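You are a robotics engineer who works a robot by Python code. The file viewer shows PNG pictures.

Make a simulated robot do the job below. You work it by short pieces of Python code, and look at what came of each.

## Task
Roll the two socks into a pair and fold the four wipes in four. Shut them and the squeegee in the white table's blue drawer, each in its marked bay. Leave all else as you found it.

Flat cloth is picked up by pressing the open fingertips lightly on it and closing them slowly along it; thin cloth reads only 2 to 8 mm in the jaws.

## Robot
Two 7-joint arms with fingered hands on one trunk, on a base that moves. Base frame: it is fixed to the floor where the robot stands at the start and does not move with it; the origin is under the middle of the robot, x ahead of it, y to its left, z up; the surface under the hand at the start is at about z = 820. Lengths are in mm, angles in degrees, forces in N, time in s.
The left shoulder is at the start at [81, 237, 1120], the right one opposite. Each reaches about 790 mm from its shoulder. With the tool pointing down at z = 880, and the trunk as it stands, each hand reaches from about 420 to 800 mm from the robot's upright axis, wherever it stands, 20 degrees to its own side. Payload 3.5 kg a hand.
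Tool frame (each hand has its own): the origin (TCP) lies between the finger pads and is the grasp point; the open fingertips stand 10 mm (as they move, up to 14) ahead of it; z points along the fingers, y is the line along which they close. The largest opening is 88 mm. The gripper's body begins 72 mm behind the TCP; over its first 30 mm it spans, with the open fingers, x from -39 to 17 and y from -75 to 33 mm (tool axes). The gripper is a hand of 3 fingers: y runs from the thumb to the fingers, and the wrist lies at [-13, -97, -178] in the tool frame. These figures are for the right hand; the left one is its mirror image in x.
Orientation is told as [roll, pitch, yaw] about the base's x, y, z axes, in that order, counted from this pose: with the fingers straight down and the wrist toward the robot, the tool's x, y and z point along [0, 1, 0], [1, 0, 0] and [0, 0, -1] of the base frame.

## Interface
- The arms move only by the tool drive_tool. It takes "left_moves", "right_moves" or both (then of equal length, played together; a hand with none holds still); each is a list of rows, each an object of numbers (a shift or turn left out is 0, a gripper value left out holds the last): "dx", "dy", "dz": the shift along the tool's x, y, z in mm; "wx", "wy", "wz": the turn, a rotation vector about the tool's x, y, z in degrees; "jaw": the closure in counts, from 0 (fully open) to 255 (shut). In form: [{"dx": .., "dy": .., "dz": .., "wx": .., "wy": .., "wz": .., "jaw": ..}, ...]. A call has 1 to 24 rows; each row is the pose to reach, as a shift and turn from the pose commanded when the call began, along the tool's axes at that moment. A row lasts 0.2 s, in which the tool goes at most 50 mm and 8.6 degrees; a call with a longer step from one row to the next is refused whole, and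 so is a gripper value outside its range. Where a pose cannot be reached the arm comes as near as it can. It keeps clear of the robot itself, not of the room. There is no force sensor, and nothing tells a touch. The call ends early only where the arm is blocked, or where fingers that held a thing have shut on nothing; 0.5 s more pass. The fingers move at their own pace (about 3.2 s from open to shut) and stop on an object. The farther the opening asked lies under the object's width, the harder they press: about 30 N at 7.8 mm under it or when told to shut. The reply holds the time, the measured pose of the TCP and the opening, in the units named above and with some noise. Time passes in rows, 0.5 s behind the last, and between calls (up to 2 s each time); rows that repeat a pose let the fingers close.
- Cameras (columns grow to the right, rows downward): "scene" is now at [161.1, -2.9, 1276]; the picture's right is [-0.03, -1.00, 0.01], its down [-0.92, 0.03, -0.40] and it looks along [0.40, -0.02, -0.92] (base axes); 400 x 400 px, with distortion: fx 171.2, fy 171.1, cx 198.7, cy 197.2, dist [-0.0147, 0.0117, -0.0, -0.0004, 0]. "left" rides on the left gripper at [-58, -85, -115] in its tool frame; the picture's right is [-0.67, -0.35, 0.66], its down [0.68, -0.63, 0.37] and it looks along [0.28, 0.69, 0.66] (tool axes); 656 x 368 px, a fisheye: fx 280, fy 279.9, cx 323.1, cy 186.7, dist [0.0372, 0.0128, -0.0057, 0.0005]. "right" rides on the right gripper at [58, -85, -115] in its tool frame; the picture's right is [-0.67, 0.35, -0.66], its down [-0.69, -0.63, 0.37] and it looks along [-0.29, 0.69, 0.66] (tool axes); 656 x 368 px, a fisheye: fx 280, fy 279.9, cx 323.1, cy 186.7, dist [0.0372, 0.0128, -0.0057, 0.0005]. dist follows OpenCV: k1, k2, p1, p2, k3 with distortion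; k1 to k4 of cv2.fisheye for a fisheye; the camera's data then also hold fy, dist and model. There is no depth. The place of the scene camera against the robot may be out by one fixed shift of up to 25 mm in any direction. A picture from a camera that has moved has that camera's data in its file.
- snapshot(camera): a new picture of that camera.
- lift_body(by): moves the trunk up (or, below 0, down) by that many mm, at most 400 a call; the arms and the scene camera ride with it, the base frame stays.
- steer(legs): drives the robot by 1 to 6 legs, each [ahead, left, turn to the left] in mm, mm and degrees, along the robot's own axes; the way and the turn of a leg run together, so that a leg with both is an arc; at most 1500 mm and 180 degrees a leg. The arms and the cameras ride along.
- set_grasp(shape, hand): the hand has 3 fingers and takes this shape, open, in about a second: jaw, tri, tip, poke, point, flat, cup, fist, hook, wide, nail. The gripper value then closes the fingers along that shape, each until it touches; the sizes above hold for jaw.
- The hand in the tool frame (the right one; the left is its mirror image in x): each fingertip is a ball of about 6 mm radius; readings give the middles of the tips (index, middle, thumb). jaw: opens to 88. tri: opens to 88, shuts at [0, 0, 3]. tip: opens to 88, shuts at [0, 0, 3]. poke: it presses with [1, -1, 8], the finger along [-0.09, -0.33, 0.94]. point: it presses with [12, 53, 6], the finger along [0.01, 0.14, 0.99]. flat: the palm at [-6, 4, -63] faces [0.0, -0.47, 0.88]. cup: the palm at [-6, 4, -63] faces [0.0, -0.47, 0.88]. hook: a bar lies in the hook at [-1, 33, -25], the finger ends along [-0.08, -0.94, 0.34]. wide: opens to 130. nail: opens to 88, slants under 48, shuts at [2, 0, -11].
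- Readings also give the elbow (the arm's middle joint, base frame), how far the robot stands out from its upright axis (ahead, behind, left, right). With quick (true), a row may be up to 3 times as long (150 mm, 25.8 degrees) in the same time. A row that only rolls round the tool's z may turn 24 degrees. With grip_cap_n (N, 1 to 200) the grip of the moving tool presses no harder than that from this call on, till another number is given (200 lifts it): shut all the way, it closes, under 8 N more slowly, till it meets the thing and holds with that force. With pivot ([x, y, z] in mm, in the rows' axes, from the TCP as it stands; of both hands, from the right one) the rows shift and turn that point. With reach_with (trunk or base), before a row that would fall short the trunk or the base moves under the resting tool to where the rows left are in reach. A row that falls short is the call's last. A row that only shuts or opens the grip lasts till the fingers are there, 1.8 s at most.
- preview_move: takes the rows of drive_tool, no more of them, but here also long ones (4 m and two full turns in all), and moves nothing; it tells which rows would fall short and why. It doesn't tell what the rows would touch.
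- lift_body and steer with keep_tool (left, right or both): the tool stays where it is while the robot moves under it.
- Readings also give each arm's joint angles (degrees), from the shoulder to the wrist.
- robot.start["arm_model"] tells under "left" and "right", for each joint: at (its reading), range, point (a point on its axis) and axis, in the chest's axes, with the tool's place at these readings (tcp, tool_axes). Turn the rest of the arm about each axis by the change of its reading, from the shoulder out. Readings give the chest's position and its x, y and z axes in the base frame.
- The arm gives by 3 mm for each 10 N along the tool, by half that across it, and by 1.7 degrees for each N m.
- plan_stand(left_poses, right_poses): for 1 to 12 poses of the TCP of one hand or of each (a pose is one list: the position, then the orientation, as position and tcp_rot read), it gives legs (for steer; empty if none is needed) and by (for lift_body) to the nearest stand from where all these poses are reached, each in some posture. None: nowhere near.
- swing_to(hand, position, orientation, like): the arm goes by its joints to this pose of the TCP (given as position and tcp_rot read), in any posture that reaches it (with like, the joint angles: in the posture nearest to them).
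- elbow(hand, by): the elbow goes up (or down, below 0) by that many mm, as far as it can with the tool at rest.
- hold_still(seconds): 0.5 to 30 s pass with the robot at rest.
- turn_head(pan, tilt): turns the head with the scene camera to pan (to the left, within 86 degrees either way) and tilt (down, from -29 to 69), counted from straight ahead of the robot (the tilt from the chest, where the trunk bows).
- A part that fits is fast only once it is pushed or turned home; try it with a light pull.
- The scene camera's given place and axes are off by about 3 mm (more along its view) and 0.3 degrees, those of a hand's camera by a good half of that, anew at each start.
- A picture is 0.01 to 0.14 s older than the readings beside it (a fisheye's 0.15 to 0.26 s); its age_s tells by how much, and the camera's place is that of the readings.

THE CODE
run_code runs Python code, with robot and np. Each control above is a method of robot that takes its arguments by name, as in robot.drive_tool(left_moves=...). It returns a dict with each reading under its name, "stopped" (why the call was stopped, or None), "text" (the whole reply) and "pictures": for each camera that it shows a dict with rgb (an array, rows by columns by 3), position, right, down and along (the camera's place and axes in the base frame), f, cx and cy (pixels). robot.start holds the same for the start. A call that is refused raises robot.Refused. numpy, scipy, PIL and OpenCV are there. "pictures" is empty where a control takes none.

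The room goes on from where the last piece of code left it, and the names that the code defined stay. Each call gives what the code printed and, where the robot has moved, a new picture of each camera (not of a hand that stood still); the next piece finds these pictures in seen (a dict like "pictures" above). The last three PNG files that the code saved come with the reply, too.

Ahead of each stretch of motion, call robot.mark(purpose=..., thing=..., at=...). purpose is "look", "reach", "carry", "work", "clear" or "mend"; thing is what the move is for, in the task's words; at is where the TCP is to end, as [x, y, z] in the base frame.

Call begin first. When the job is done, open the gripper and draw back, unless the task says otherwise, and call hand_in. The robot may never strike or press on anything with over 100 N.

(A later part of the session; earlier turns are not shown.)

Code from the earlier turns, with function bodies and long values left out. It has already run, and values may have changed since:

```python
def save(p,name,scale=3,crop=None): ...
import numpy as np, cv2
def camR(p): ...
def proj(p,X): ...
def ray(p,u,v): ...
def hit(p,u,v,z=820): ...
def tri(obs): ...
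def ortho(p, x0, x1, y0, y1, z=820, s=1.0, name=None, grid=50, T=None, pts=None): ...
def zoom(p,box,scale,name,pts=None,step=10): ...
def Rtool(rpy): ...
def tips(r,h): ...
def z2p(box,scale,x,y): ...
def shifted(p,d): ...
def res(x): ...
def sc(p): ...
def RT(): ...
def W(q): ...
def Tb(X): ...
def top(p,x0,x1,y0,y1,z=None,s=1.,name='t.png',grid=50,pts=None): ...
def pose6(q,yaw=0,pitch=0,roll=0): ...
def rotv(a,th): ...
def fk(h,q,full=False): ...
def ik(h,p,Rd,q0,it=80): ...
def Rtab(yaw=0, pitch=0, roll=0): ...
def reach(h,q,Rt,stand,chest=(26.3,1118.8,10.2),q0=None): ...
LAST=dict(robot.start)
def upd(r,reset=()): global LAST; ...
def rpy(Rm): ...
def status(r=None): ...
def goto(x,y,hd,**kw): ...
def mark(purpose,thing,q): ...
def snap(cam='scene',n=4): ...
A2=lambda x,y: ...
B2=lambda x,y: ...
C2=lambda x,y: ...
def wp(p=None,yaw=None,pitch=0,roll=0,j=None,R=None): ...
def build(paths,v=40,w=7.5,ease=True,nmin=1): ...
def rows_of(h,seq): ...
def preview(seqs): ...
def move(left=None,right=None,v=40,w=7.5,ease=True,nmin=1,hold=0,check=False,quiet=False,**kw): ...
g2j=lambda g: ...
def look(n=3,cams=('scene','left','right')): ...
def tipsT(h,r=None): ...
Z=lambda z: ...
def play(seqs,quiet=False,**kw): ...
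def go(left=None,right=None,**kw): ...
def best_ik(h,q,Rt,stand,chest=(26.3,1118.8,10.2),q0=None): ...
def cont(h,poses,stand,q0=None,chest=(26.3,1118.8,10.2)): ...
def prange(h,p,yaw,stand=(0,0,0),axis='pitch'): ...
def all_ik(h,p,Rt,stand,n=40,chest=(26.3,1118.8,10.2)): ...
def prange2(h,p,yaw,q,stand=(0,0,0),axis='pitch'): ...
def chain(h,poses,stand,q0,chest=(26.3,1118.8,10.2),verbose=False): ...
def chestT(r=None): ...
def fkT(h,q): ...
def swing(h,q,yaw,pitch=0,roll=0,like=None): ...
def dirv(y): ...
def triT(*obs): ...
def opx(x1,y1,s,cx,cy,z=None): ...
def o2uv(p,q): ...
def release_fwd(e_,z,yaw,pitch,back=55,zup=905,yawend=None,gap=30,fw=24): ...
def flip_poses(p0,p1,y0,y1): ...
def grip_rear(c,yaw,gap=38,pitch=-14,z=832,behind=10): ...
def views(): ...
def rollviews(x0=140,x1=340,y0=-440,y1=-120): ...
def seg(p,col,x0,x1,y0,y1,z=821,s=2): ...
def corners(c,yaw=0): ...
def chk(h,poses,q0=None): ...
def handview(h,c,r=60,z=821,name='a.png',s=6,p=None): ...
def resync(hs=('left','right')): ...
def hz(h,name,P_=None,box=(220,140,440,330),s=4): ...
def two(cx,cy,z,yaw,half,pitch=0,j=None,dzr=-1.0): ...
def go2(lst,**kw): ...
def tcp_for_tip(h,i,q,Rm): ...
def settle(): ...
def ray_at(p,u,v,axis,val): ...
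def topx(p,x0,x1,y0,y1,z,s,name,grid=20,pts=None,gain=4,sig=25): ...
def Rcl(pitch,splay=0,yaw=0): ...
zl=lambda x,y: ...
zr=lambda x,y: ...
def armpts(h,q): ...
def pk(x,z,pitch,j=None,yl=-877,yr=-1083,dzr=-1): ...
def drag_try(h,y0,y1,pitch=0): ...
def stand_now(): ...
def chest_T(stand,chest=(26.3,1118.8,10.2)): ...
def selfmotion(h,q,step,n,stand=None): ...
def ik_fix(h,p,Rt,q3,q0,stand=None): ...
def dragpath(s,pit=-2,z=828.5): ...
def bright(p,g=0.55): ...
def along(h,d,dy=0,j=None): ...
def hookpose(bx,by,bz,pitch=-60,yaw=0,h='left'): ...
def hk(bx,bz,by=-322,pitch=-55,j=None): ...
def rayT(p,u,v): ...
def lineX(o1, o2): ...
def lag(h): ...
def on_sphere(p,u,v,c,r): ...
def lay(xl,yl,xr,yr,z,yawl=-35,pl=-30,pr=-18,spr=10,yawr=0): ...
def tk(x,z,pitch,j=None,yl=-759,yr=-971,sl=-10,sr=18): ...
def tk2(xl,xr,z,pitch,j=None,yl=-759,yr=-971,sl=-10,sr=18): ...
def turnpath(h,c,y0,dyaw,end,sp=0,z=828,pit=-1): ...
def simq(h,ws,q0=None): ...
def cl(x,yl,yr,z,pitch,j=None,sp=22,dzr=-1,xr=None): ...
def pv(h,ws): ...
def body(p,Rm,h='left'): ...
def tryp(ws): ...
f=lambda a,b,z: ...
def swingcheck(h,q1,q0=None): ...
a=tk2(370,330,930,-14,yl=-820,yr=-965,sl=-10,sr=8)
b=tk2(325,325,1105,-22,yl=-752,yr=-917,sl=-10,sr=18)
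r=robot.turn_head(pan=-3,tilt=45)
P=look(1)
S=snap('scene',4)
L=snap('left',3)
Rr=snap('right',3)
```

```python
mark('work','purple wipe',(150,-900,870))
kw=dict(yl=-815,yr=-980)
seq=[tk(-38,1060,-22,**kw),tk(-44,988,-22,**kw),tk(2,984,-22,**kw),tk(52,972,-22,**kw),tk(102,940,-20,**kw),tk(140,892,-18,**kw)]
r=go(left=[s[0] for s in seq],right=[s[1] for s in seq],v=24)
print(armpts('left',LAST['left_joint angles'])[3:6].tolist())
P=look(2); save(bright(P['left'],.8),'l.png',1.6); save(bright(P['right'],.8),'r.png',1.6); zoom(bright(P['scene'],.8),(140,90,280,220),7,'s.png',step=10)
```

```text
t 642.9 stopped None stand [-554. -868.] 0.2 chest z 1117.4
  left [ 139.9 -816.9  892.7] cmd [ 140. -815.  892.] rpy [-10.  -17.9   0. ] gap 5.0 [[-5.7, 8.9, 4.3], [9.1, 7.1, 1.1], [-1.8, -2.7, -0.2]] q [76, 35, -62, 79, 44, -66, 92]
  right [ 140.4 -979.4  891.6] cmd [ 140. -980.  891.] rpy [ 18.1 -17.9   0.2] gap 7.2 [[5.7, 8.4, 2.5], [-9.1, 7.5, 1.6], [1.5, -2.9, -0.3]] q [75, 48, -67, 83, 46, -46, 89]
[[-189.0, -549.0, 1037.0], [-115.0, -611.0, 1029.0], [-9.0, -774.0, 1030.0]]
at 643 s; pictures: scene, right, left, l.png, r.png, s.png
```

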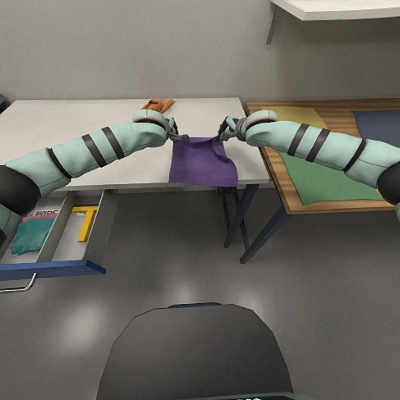

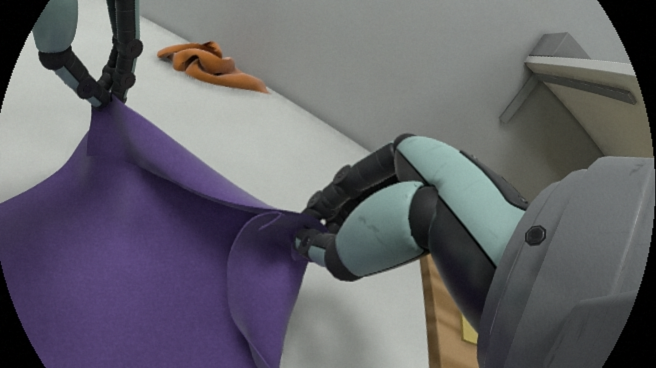

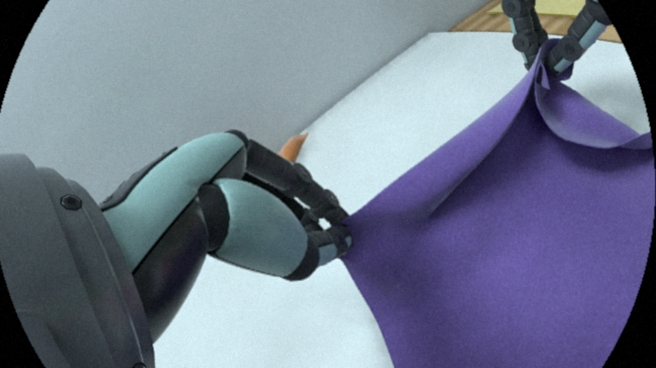

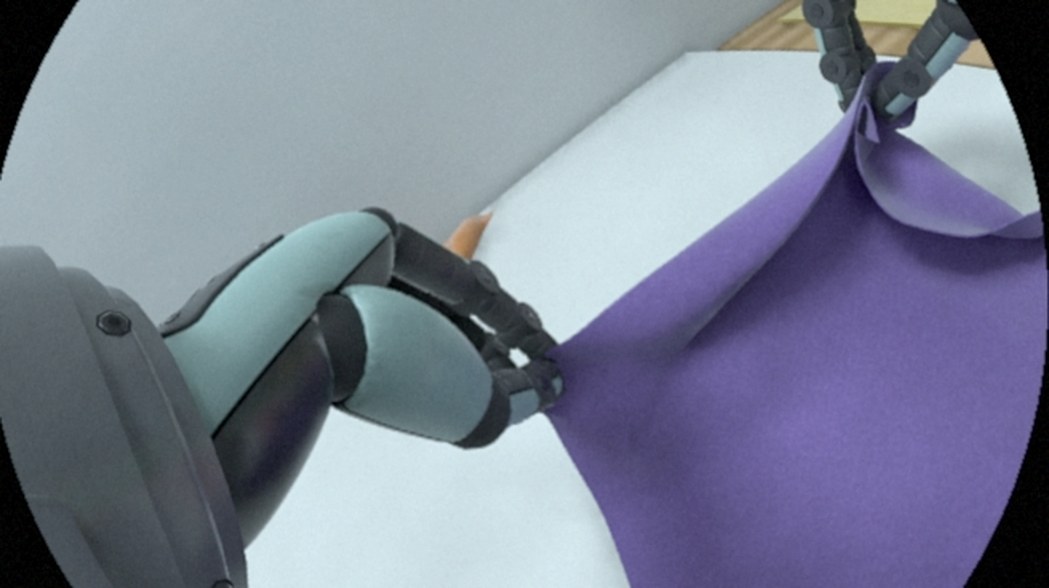

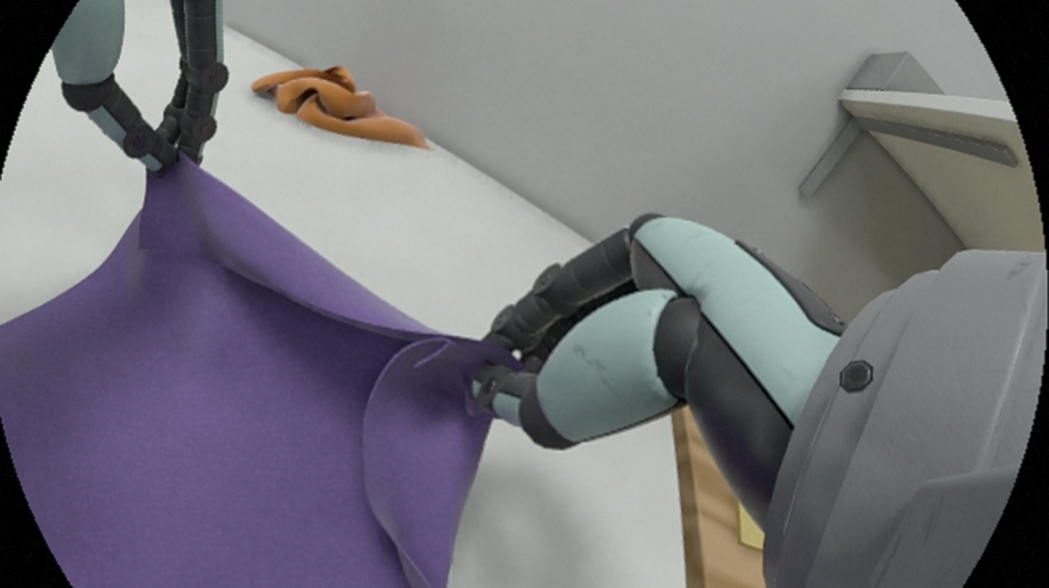

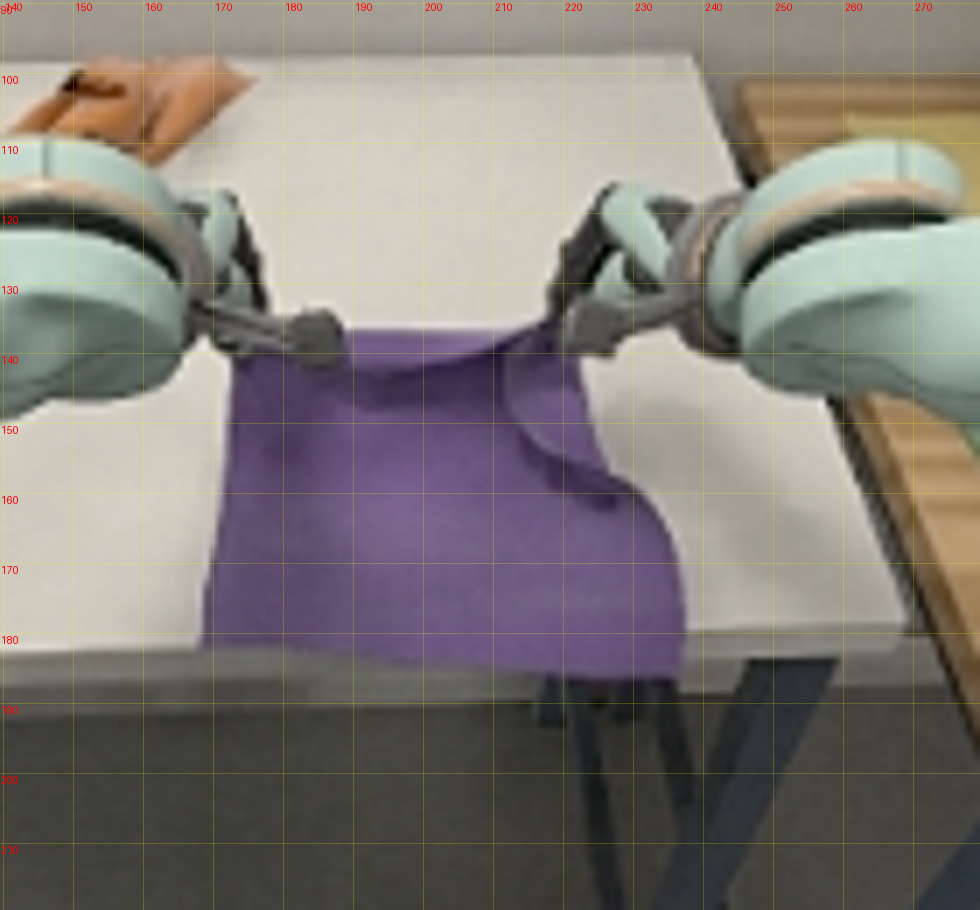

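```python
s=tk(160,848,-14,**kw)
r=go(left=[s[0]],right=[s[1]],v=16,quiet=True)
mark('clear','purple wipe',(120,-830,890))
s=tk(160,850,-14,j=g2j(24),**kw)
r=go(left=[s[0]],right=[s[1]],hold=1,grip_cap_n=200,quiet=True)
Lw=[wp((160,-795,872),R=Rcl(-14,-8),j=g2j(30)),wp((120,-815,895),R=Rcl(-12,0),j=g2j(30))]
Rw=[wp((160,-1015,885),R=Rcl(-16,16),j=g2j(40)),wp((90,-1030,910),R=Rcl(-28,16),j=g2j(50))]
r=go(left=Lw,right=Rw,v=22)
P=look(3); save(bright(P['left'],.8),'l.png',1.6); save(bright(P['right'],.8),'r.png',1.6); topx(bright(P['scene'],.8),-80,240,-1100,-760,821,3,'t.png',grid=20,gain=2)
```

```text
t 649.2 stopped None stand [-554. -868.] 0.2 chest z 1118.0
  left [ 120.  -815.4  894.8] cmd [ 120. -815.  895.] rpy [  0.1 -12.1   0.1] gap 29.0 [[-5.4, 20.9, 4.0], [9.5, 20.3, 3.0], [0.2, -20.6, 1.9]] q [81, 32, -64, 79, 54, -81, 93]
  right [   89.9 -1033.4   909. ] cmd [   90. -1030.   910.] rpy [ 15.7 -28.1   0.3] gap 49.2 [[5.3, 30.7, 4.0], [-8.8, 29.8, 2.9], [-0.1, -31.8, 2.0]] q [62, 60, -58, 104, 28, -51, 99]
at 649 s; pictures: scene, right, left, l.png, r.png, t.png
```

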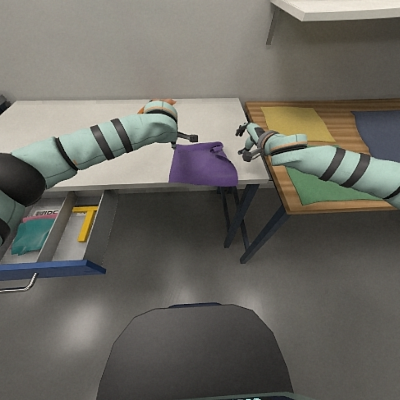

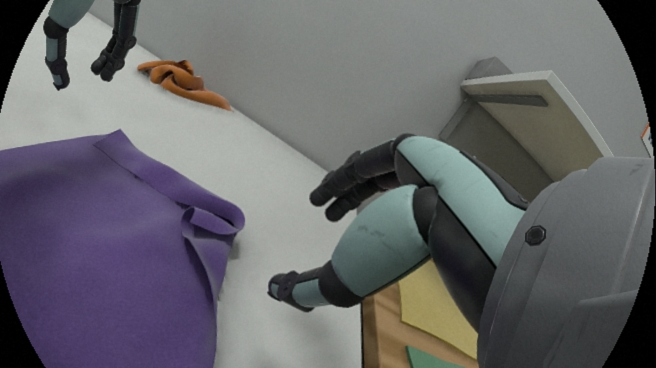

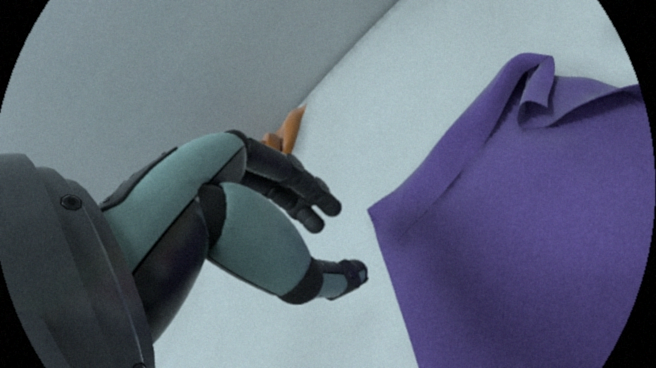

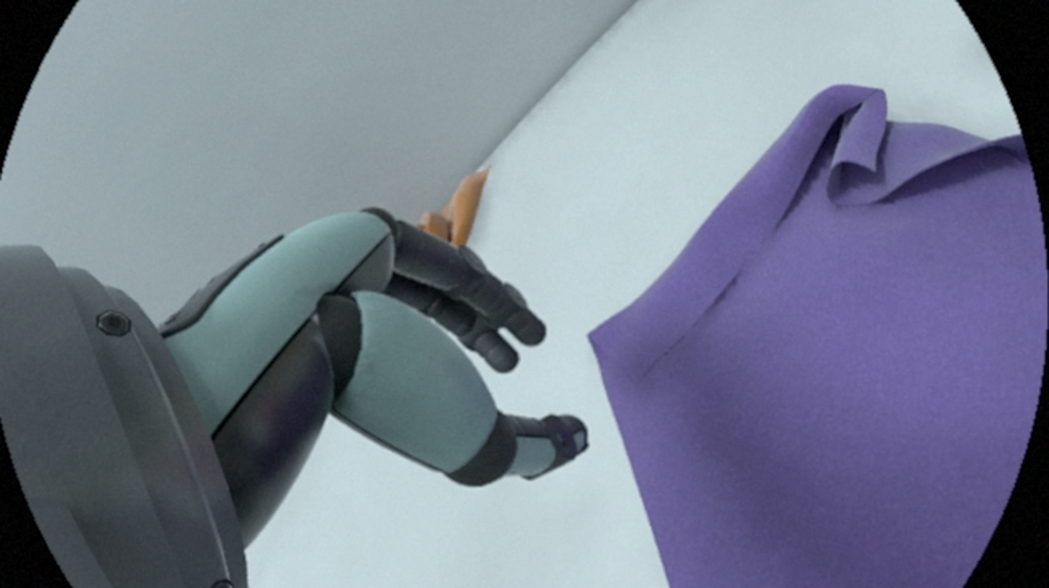

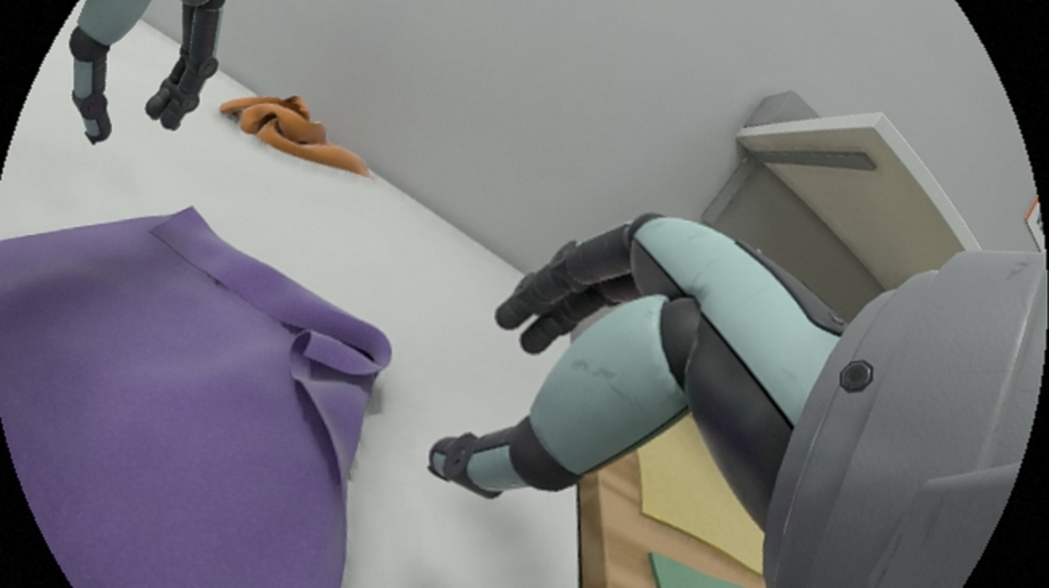

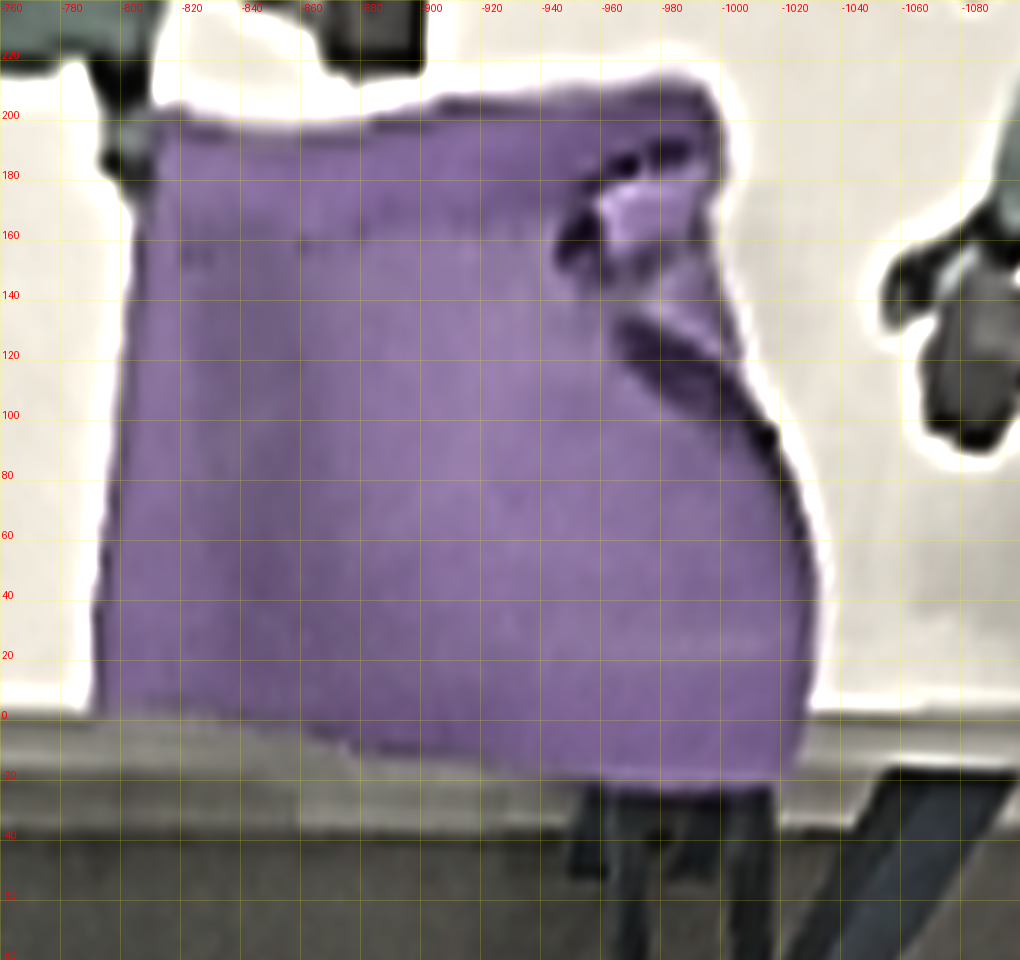

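```python
mark('work','purple wipe',(44,-832,827))
Lw=[wp((80,-838,850),-5,-5,j=g2j(50)),wp((74,-842,827),-7,-3)]
Rw=[wp((30,-1020,890),R=Rcl(-42,16),j=g2j(58)),wp((-30,-1012,868),R=Rcl(-54,16),j=g2j(62))]
r=go(left=Lw,right=Rw,v=22,quiet=True)
print(lag('left'))
r=go(left=[wp((43,-833,827),1,-3)],v=9,quiet=True)
r=go(left=[wp((40,-830,850),0,-10,j=g2j(56)),wp((0,-818,872),R=Rcl(-36,-6),j=g2j(62))],v=24)
print(armpts('left',LAST['left_joint angles'])[3:6].tolist())
P=look(3); save(bright(P['left'],.8),'l.png',1.6); save(bright(P['right'],.8),'r.png',1.6); topx(bright(P['scene'],.8),-80,240,-1100,-760,821,3,'t.png',grid=20,gain=2)
```

```text
[ 0.4 -1.4  4.5]
t 655.9 stopped None stand [-554. -868.] 0.2 chest z 1117.0
  left [ 2.000e-01 -8.185e+02  8.721e+02] cmd [   0. -818.  872.] rpy [ -5.8 -35.8  -0.3] gap 61.9 [[-5.7, 37.0, 3.1], [9.2, 36.8, 2.5], [0.1, -37.1, 1.5]] q [64, 40, -73, 115, 18, -97, 125]
  right [  -28.5 -1014.5   867. ] cmd [  -30. -1012.   868.] rpy [ 16.1 -53.8  -0.3] gap 62.4 [[5.2, 36.7, 4.1], [-10.2, 37.4, 2.8], [0.5, -38.1, 2.6]] q [30, 53, -53, 120, -34, -60, 123]
[[-228.0, -504.0, 989.0], [-197.0, -593.0, 970.0], [-184.0, -786.0, 960.0]]
at 656 s; pictures: scene, right, left, l.png, r.png, t.png
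```

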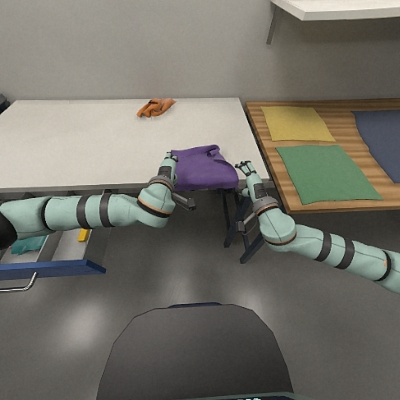

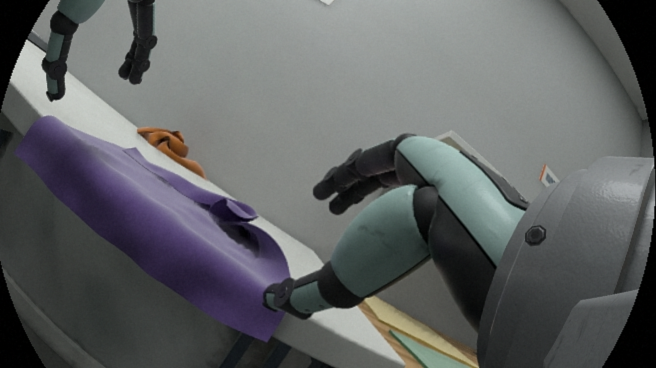

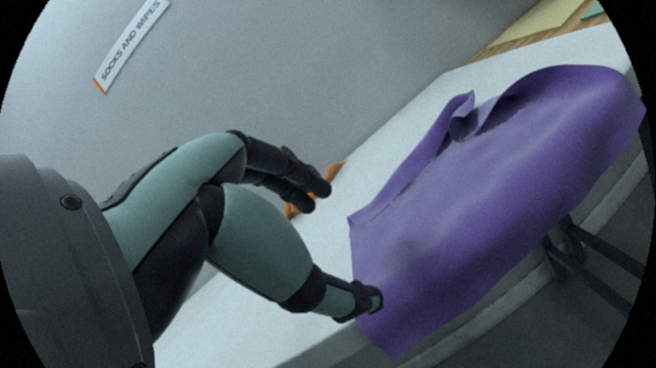

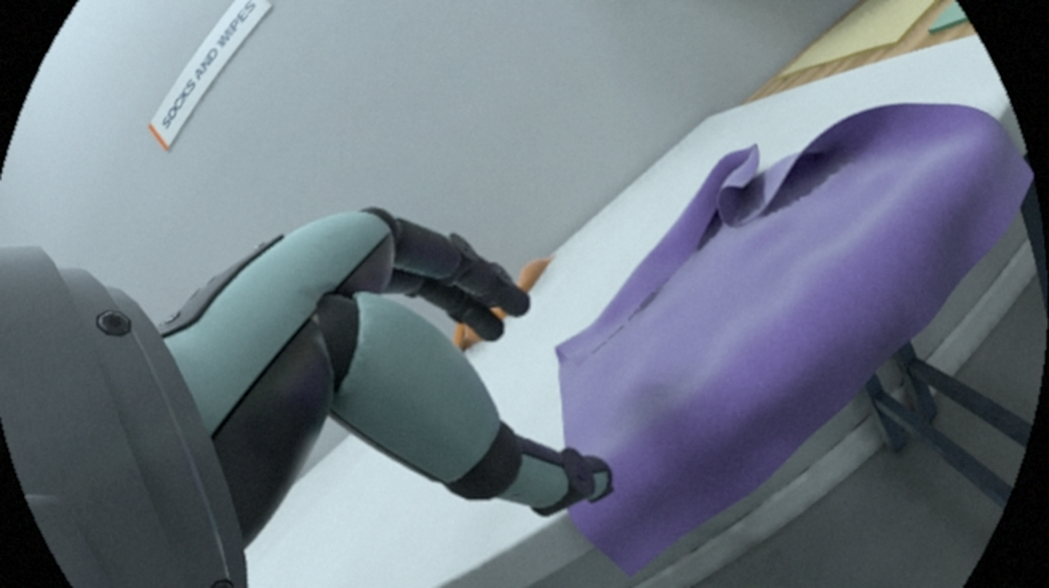

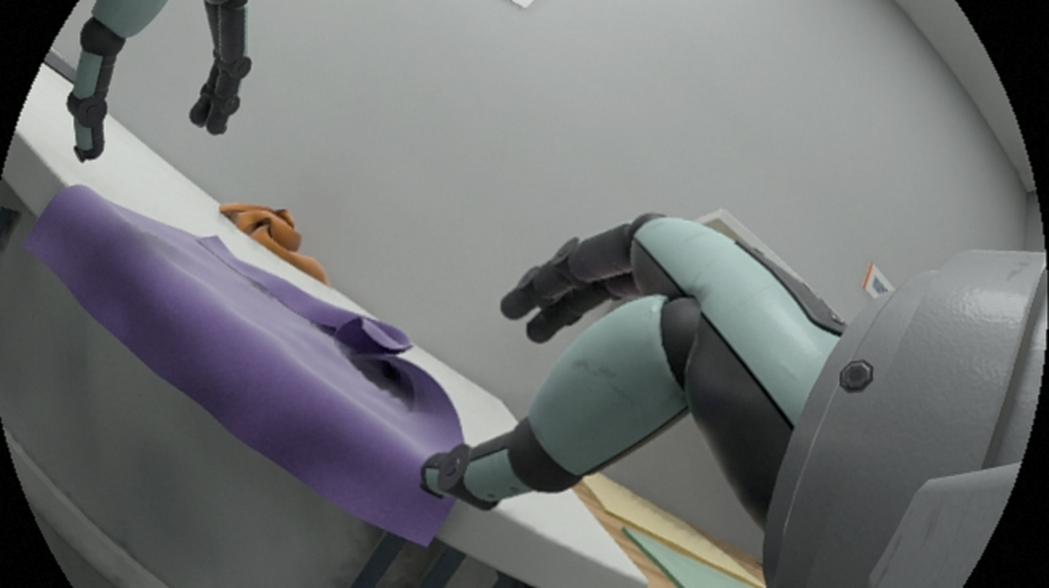

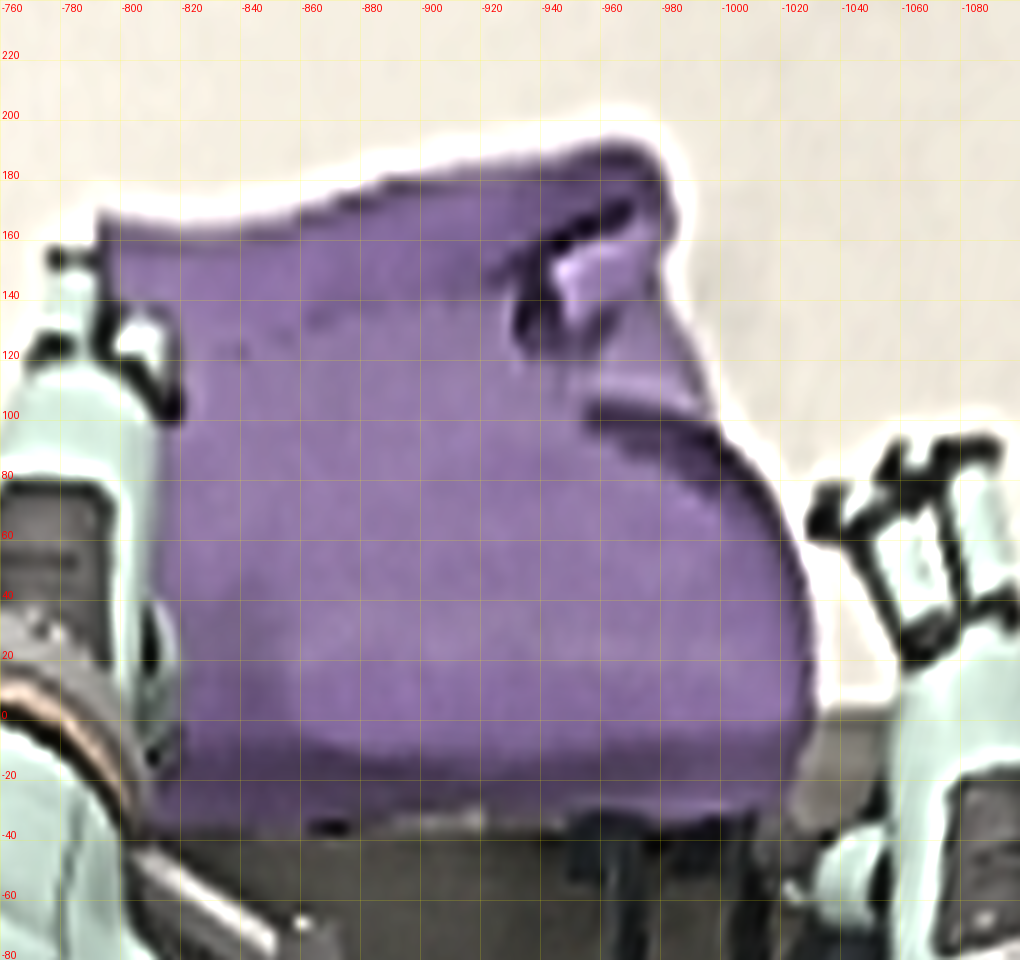

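```python
L=P['left']; Rr=P['right']
print('D',triT((L,395,361),(Rr,15,151)))
print('C',triT((L,646,108),(Rr,268,341)))
print('Dedge',ray_at(L,356,321,2,821),'Cedge',ray_at(Rr,290,277,2,823))
zoom(bright(L,.7),(320,270,470,368),6,'l.png',step=10); zoom(bright(Rr,.7),(200,250,330,368),6,'r.png',step=10)
```

```text
D (array([ -13.7, -792.2,  785.5]), [[-0.1, -2.4], [-1.8, 0.1]])
C (array([  -12.8, -1031.4,   796.2]), [[0.3, 0.8], [0.7, -0.6]])
Dedge [  -2. -789.  821.] Cedge [   72. -1035.   823.]
at 656 s; pictures: l.png, r.png
```

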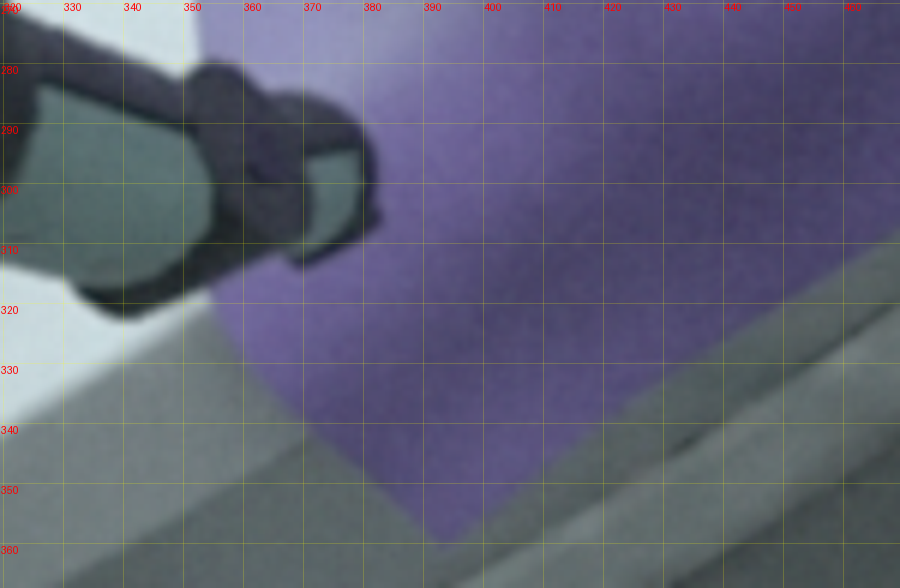

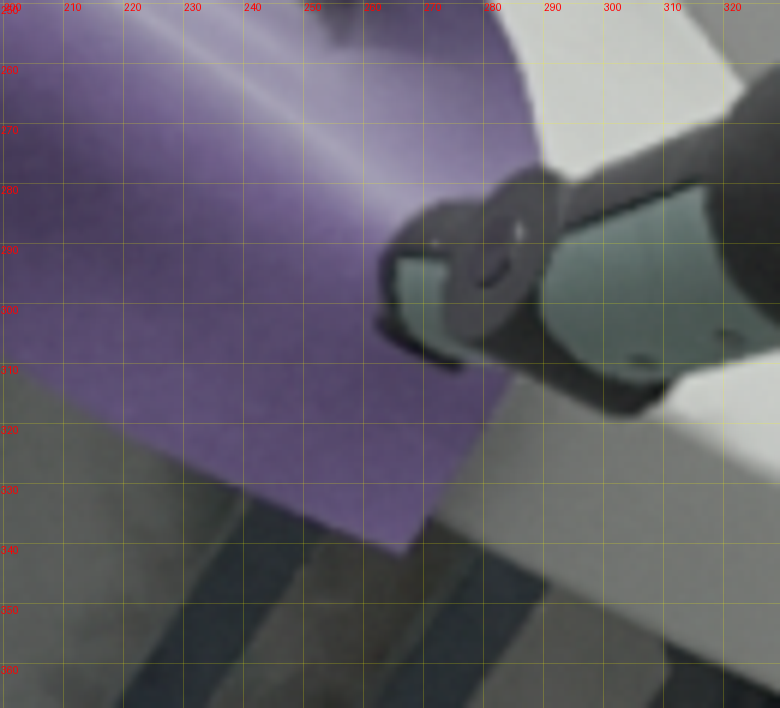

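```python
def drawer_gap(q=None):
    pts=armpts('left',LAST['left_joint angles'] if q is None else q)
    lo=np.array([-250,-576,672]);hi=np.array([0,-64,790]); best=1e9
    for a,b in[(2,3),(3,4),(4,5),(5,6)]:
        for t in np.linspace(0,1,15):
            p=pts[a]+(pts[b]-pts[a])*t; best=min(best,np.linalg.norm(np.maximum(0,np.maximum(lo-p,p-hi))))
    return round(best),pts[3].tolist()
kw=dict(yl=-809,yr=-1014)
mark('reach','purple wipe',(-12,-911,823))
def pair(xl,zl,xr,zr,pitch,j=None,yl=-809,yr=-1014,sl=-10,sr=18): return wp((xl,yl,zl),R=Rcl(pitch,sl),j=j),wp((xr,yr,zr),R=Rcl(pitch,sr),j=j)
def go_pairs(seq,**k): return go(left=[s[0] for s in seq],right=[s[1] for s in seq],**k)
seq=[pair(-58,838,-58,832,-62,g2j(66)),pair(-44,808,-42,811,-75,g2j(66))]
print(drawer_gap(simq('left',[s[0] for s in seq])[2]))
r=go_pairs(seq,v=24)
print(drawer_gap())
```

```text
(55, [-284.0, -522.0, 905.0])
t 657.9 stopped None stand [-554. -868.] 0.2 chest z 1116.9
  left [ -43.6 -809.3  807.5] cmd [ -44. -809.  808.] rpy [-10.1 -75.2   0.1] gap 65.8 [[-4.8, 39.2, 3.9], [9.5, 37.8, 3.0], [-0.2, -38.3, 1.7]] q [50, 32, -90, 92, -40, -107, 157]
  right [  -41.5 -1016.7   810.3] cmd [  -42. -1014.   811.] rpy [ 17.1 -75.    0.7] gap 65.8 [[5.2, 37.6, 4.6], [-9.8, 38.0, 3.0], [0.6, -38.9, 3.1]] q [25, 44, -58, 97, -82, -68, 159]
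(60, [-280.0, -523.0, 908.0])
at 658 s; pictures: scene, right, left
```

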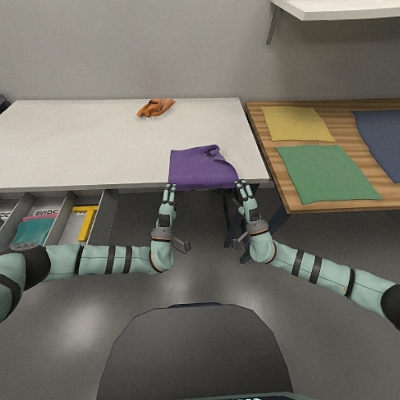

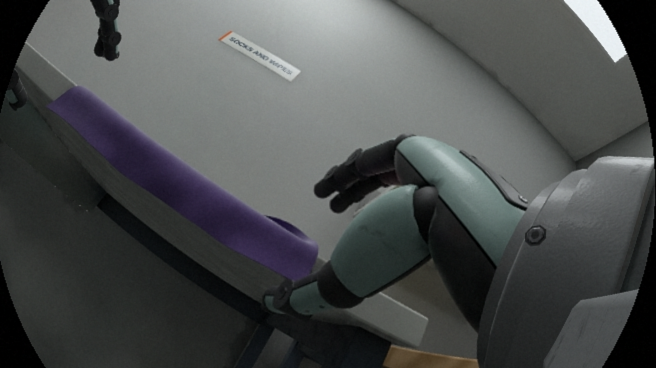

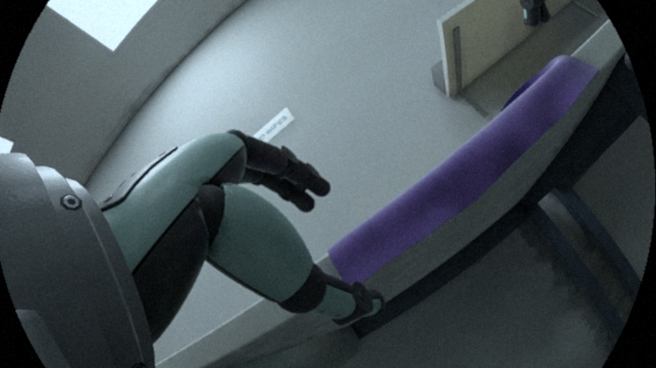

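```python
r=robot.elbow(hand='left',by=70); upd(r); status(); print(drawer_gap())
seq=[pair(-2,808,-3,811,-75)]
print(drawer_gap(simq('left',[s[0] for s in seq])[2]))
```

```text
t 658.7 stopped None stand [-554. -868.] 0.2 chest z 1117.1
  left [ -43.3 -809.8  807.6] cmd [ -44. -809.  808.] rpy [ -9.8 -75.2  -0.3] gap 65.8 [[-4.8, 39.2, 3.9], [9.5, 37.8, 3.0], [-0.2, -38.3, 1.7]] q [61, 30, -105, 92, -19, -124, 171]
  right [  -41.  -1017.1   809.9] cmd [  -42. -1014.   811.] rpy [ 17.1 -74.9   0.6] gap 65.8 [[5.2, 37.6, 4.6], [-9.8, 38.0, 3.0], [0.6, -38.9, 3.1]] q [25, 44, -58, 97, -81, -68, 159]
(88, [-240.0, -544.0, 943.0])
(87, [-239.0, -551.0, 940.0])
at 659 s; pictures: scene
```

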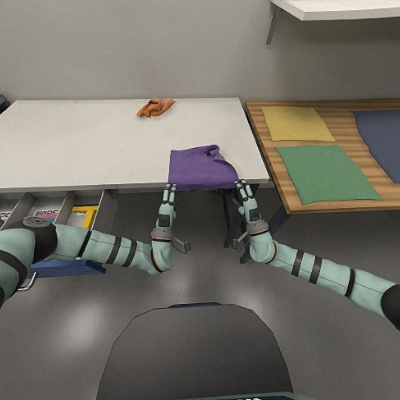

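```python
k=dict(yl=-809,yr=-1012)
r=go_pairs([pair(-2,808,-3,811,-75,**k)],v=16,quiet=True)
print(drawer_gap(),tipsT('left')[2],tipsT('right')[2])
r=go_pairs([pair(-7,813,-6,814,-75,g2j(32),**k)],hold=2,grip_cap_n=14,quiet=True)
r=go_pairs([pair(-19,823,-11,823,-75,255,**k)],hold=2,grip_cap_n=14)
print(drawer_gap())
P=look(2); save(bright(P['left'],.7),'l.png',1.6); save(bright(P['right'],.7),'r.png',1.6)
```

```text
(85, [-244.0, -544.0, 938.0]) [  -9.6242988  -809.88452474  770.68072164] [   -9.69417033 -1013.45496615   771.61720995]
t 665.6 stopped None stand [-554. -868.] 0.2 chest z 1117.7
  left [ -17.7 -809.6  822.8] cmd [ -19. -809.  823.] rpy [-10.1 -75.1   0.1] gap 0.0 [[-6.3, 2.3, 3.2], [9.8, -0.1, 4.7], [0.2, -9.4, 3.3]] q [54, 32, -91, 91, -36, -106, 158]
  right [  -10.5 -1014.9   822. ] cmd [  -11. -1012.   823.] rpy [ 17.  -74.9   0.7] gap 6.2 [[4.6, 6.0, 2.9], [-8.8, 6.3, 1.8], [1.1, -3.7, 0.0]] q [28, 42, -57, 94, -80, -65, 159]
(76, [-262.0, -526.0, 926.0])
at 667 s; pictures: scene, right, left, l.png, r.png
```

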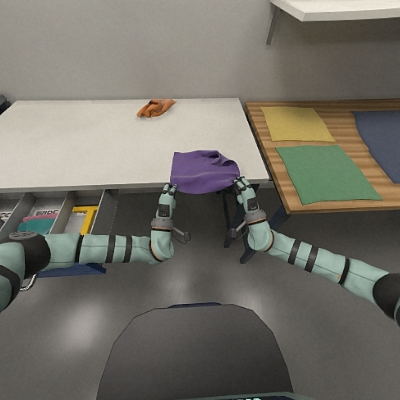

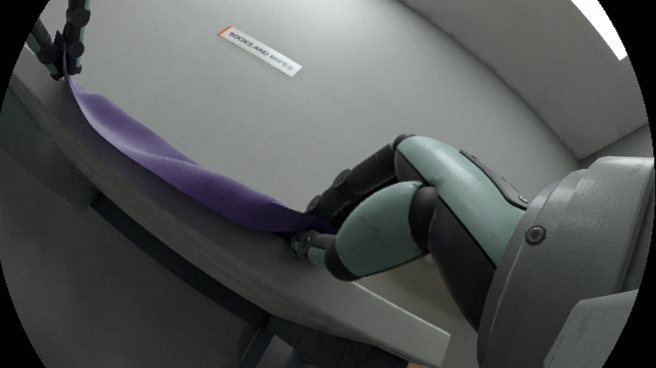

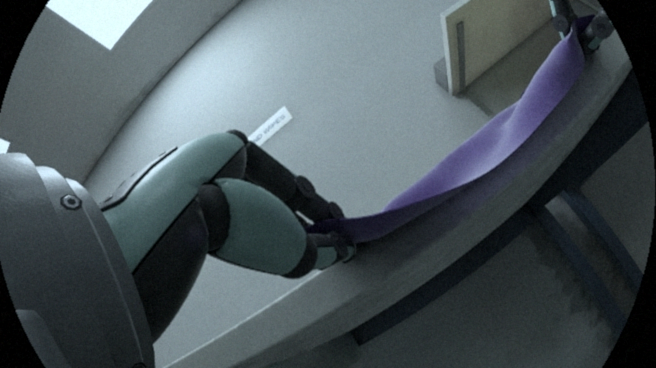

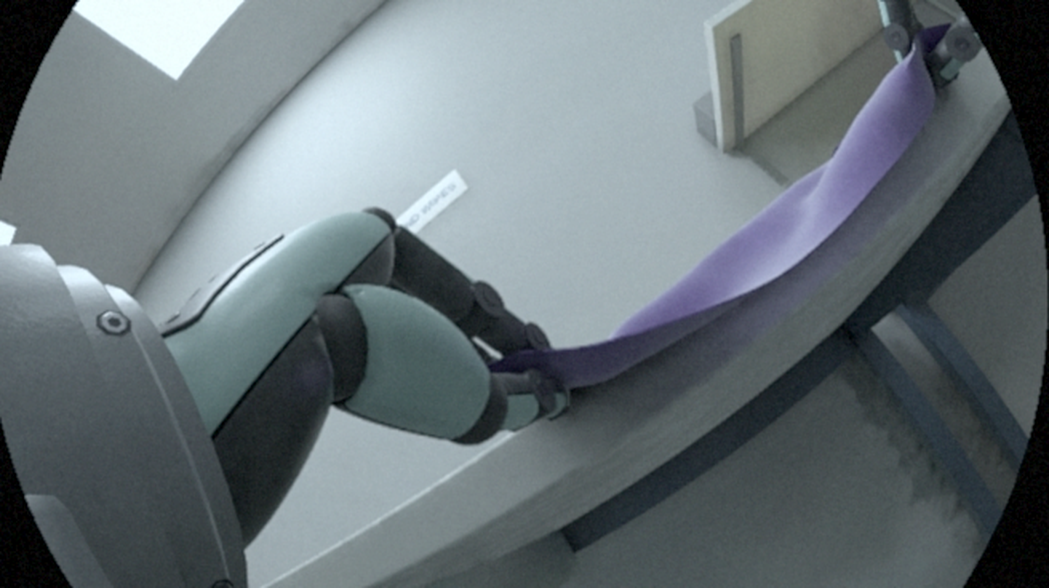

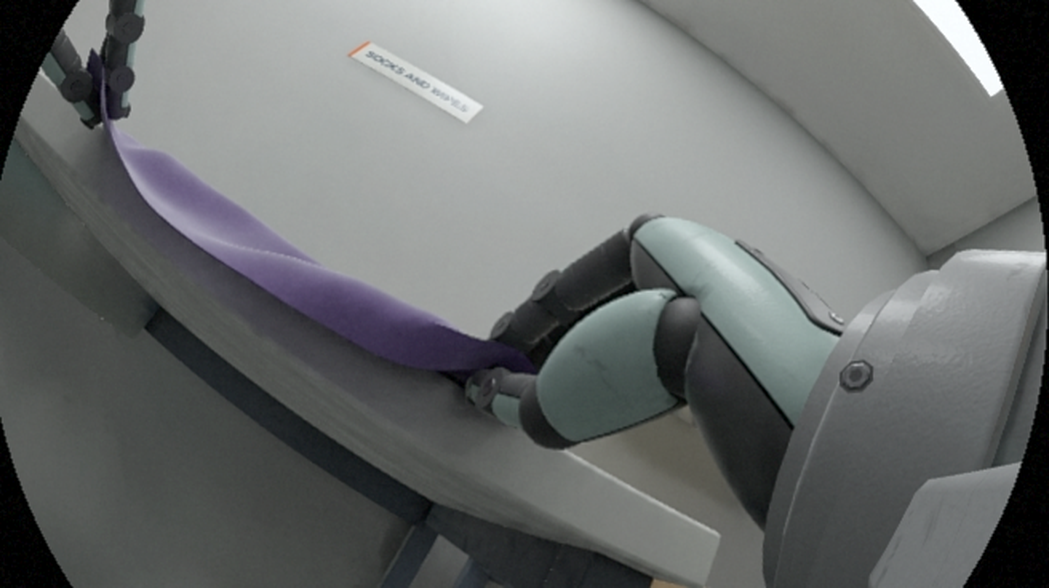

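```python
mark('work','purple wipe',(20,-911,1090))
seq=[pair(-8,850,-2,849,-66,**k),pair(20,930,22,929,-44,**k),pair(20,1090,20,1089,-22,**k)]
r=go_pairs(seq,v=36)
r=robot.hold_still(seconds=0.6); upd(r)
P=look(1); save(bright(P['left'],.7),'l.png',1.6); save(bright(P['right'],.7),'r.png',1.6); zoom(bright(P['scene'],.7),(130,50,290,200),6,'s.png',step=10)
```

```text
t 669.1 stopped None stand [-554. -868.] 0.2 chest z 1117.1
  left [  20.4 -809.5 1090.1] cmd [  20. -809. 1090.] rpy [-10.2 -22.1  -0.1] gap 0.0 [[-6.3, 2.3, 3.2], [10.0, -3.8, 1.9], [-0.7, -5.0, 2.4]] q [95, 54, -60, 114, 73, -96, 114]
  right [   20.7 -1014.5  1088.3] cmd [   20. -1012.  1089.] rpy [ 17.7 -21.9   0. ] gap 2.9 [[4.6, 6.0, 2.9], [-9.2, 5.0, 1.8], [0.9, -4.2, 0.4]] q [80, 71, -48, 120, 72, -76, 98]
at 671 s; pictures: scene, right, left, l.png, r.png, s.png
```

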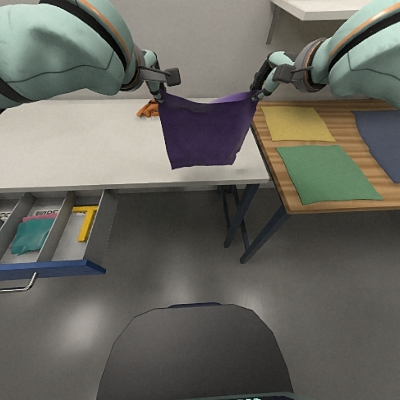

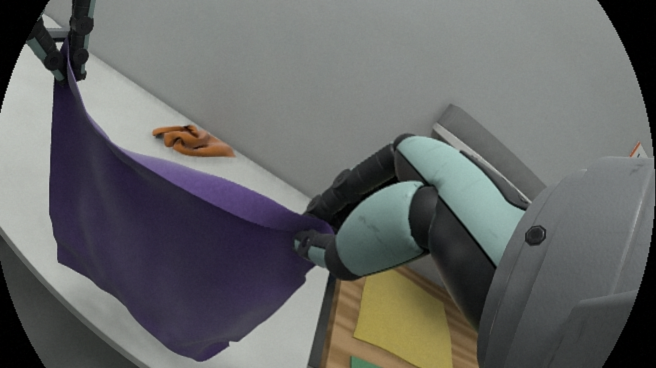

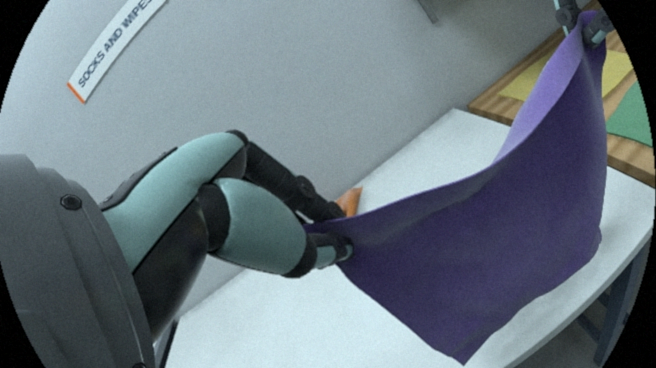

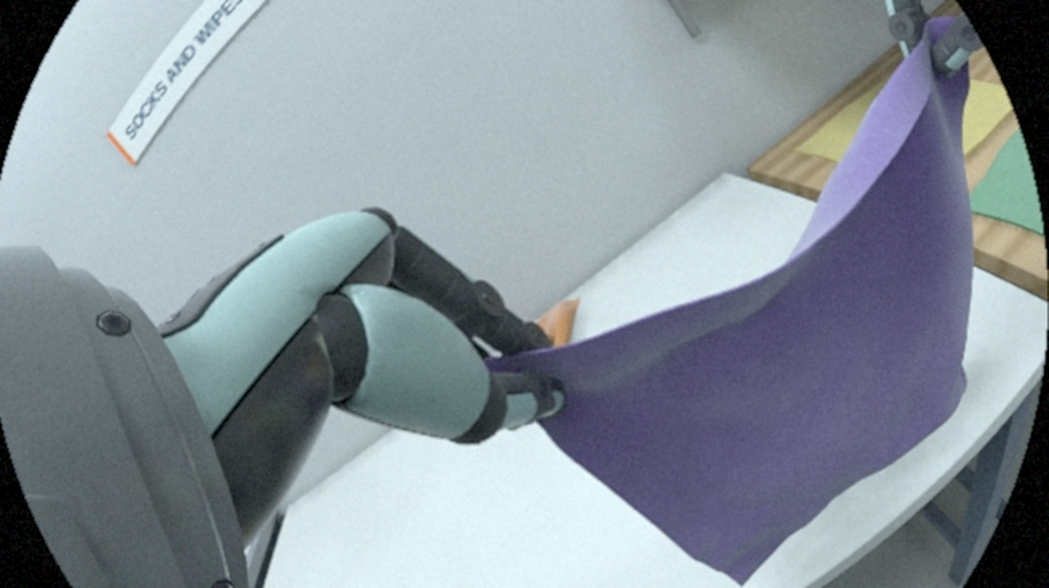

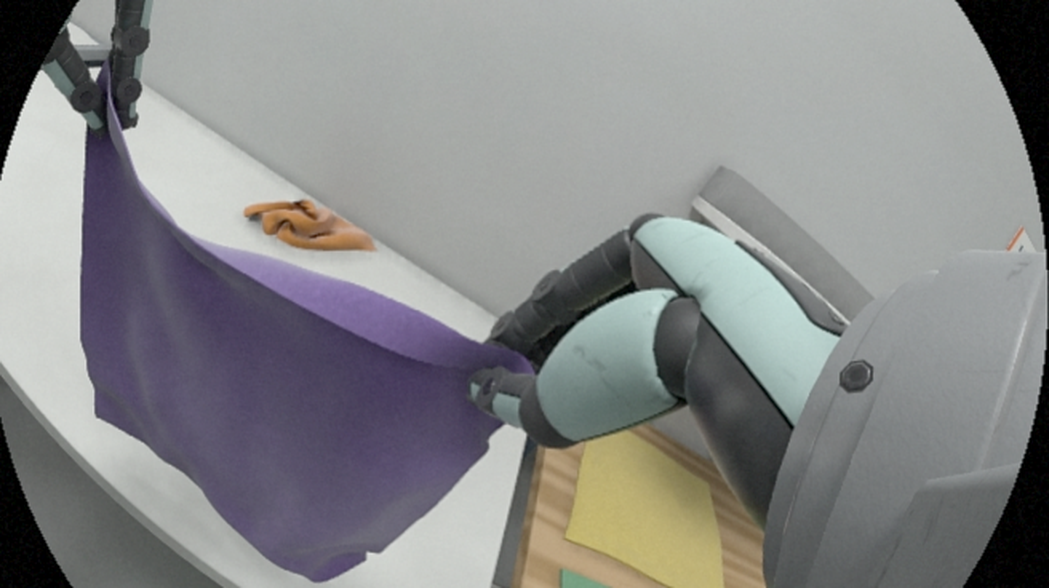

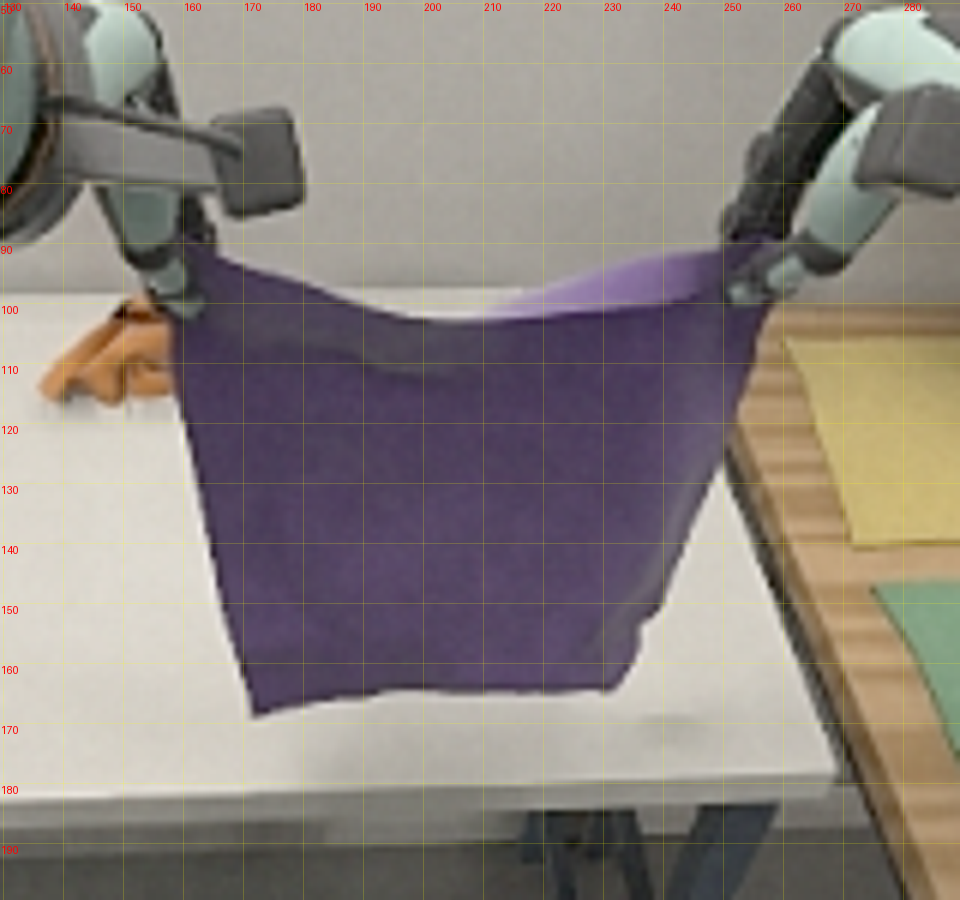

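```python
S=snap('scene',6); L=snap('left',4); Rr=snap('right',4)
zoom(bright(Rr,.55),(160,250,330,368),6,'r.png',step=10); zoom(bright(L,.55),(520,150,640,300),6,'l.png',step=10); zoom(bright(S,.55),(215,130,255,175),20,'s.png',step=10)
print('A',triT((S,171.3,168.6),(L,464,365)),triT((S,171.3,168.6),(Rr,59,262)))
print('Bbend',triT((S,231.5,164.2),(Rr,198,362)),triT((S,231.5,164.2),(L,596,254)))
print('notch',triT((S,236.2,153.5),(Rr,230,343)))
```

```text
A (array([  10.4, -808.2,  876.3]), [[0.3, 0.0], [-0.7, 0.4]]) (array([  16.8, -807.1,  868.5]), [[0.3, 0.3], [-0.1, -1.1]])
Bbend (array([   20.5, -1000.8,   877.4]), [[-0.0, -0.0], [0.0, 0.1]]) (array([  15.6, -993.7,  877.3]), [[-1.9, 1.1], [2.6, -6.3]])
notch (array([   52.3, -1019.3,   893.2]), [[0.1, 0.0], [-0.2, -0.3]])
at 671 s; pictures: r.png, l.png, s.png
```

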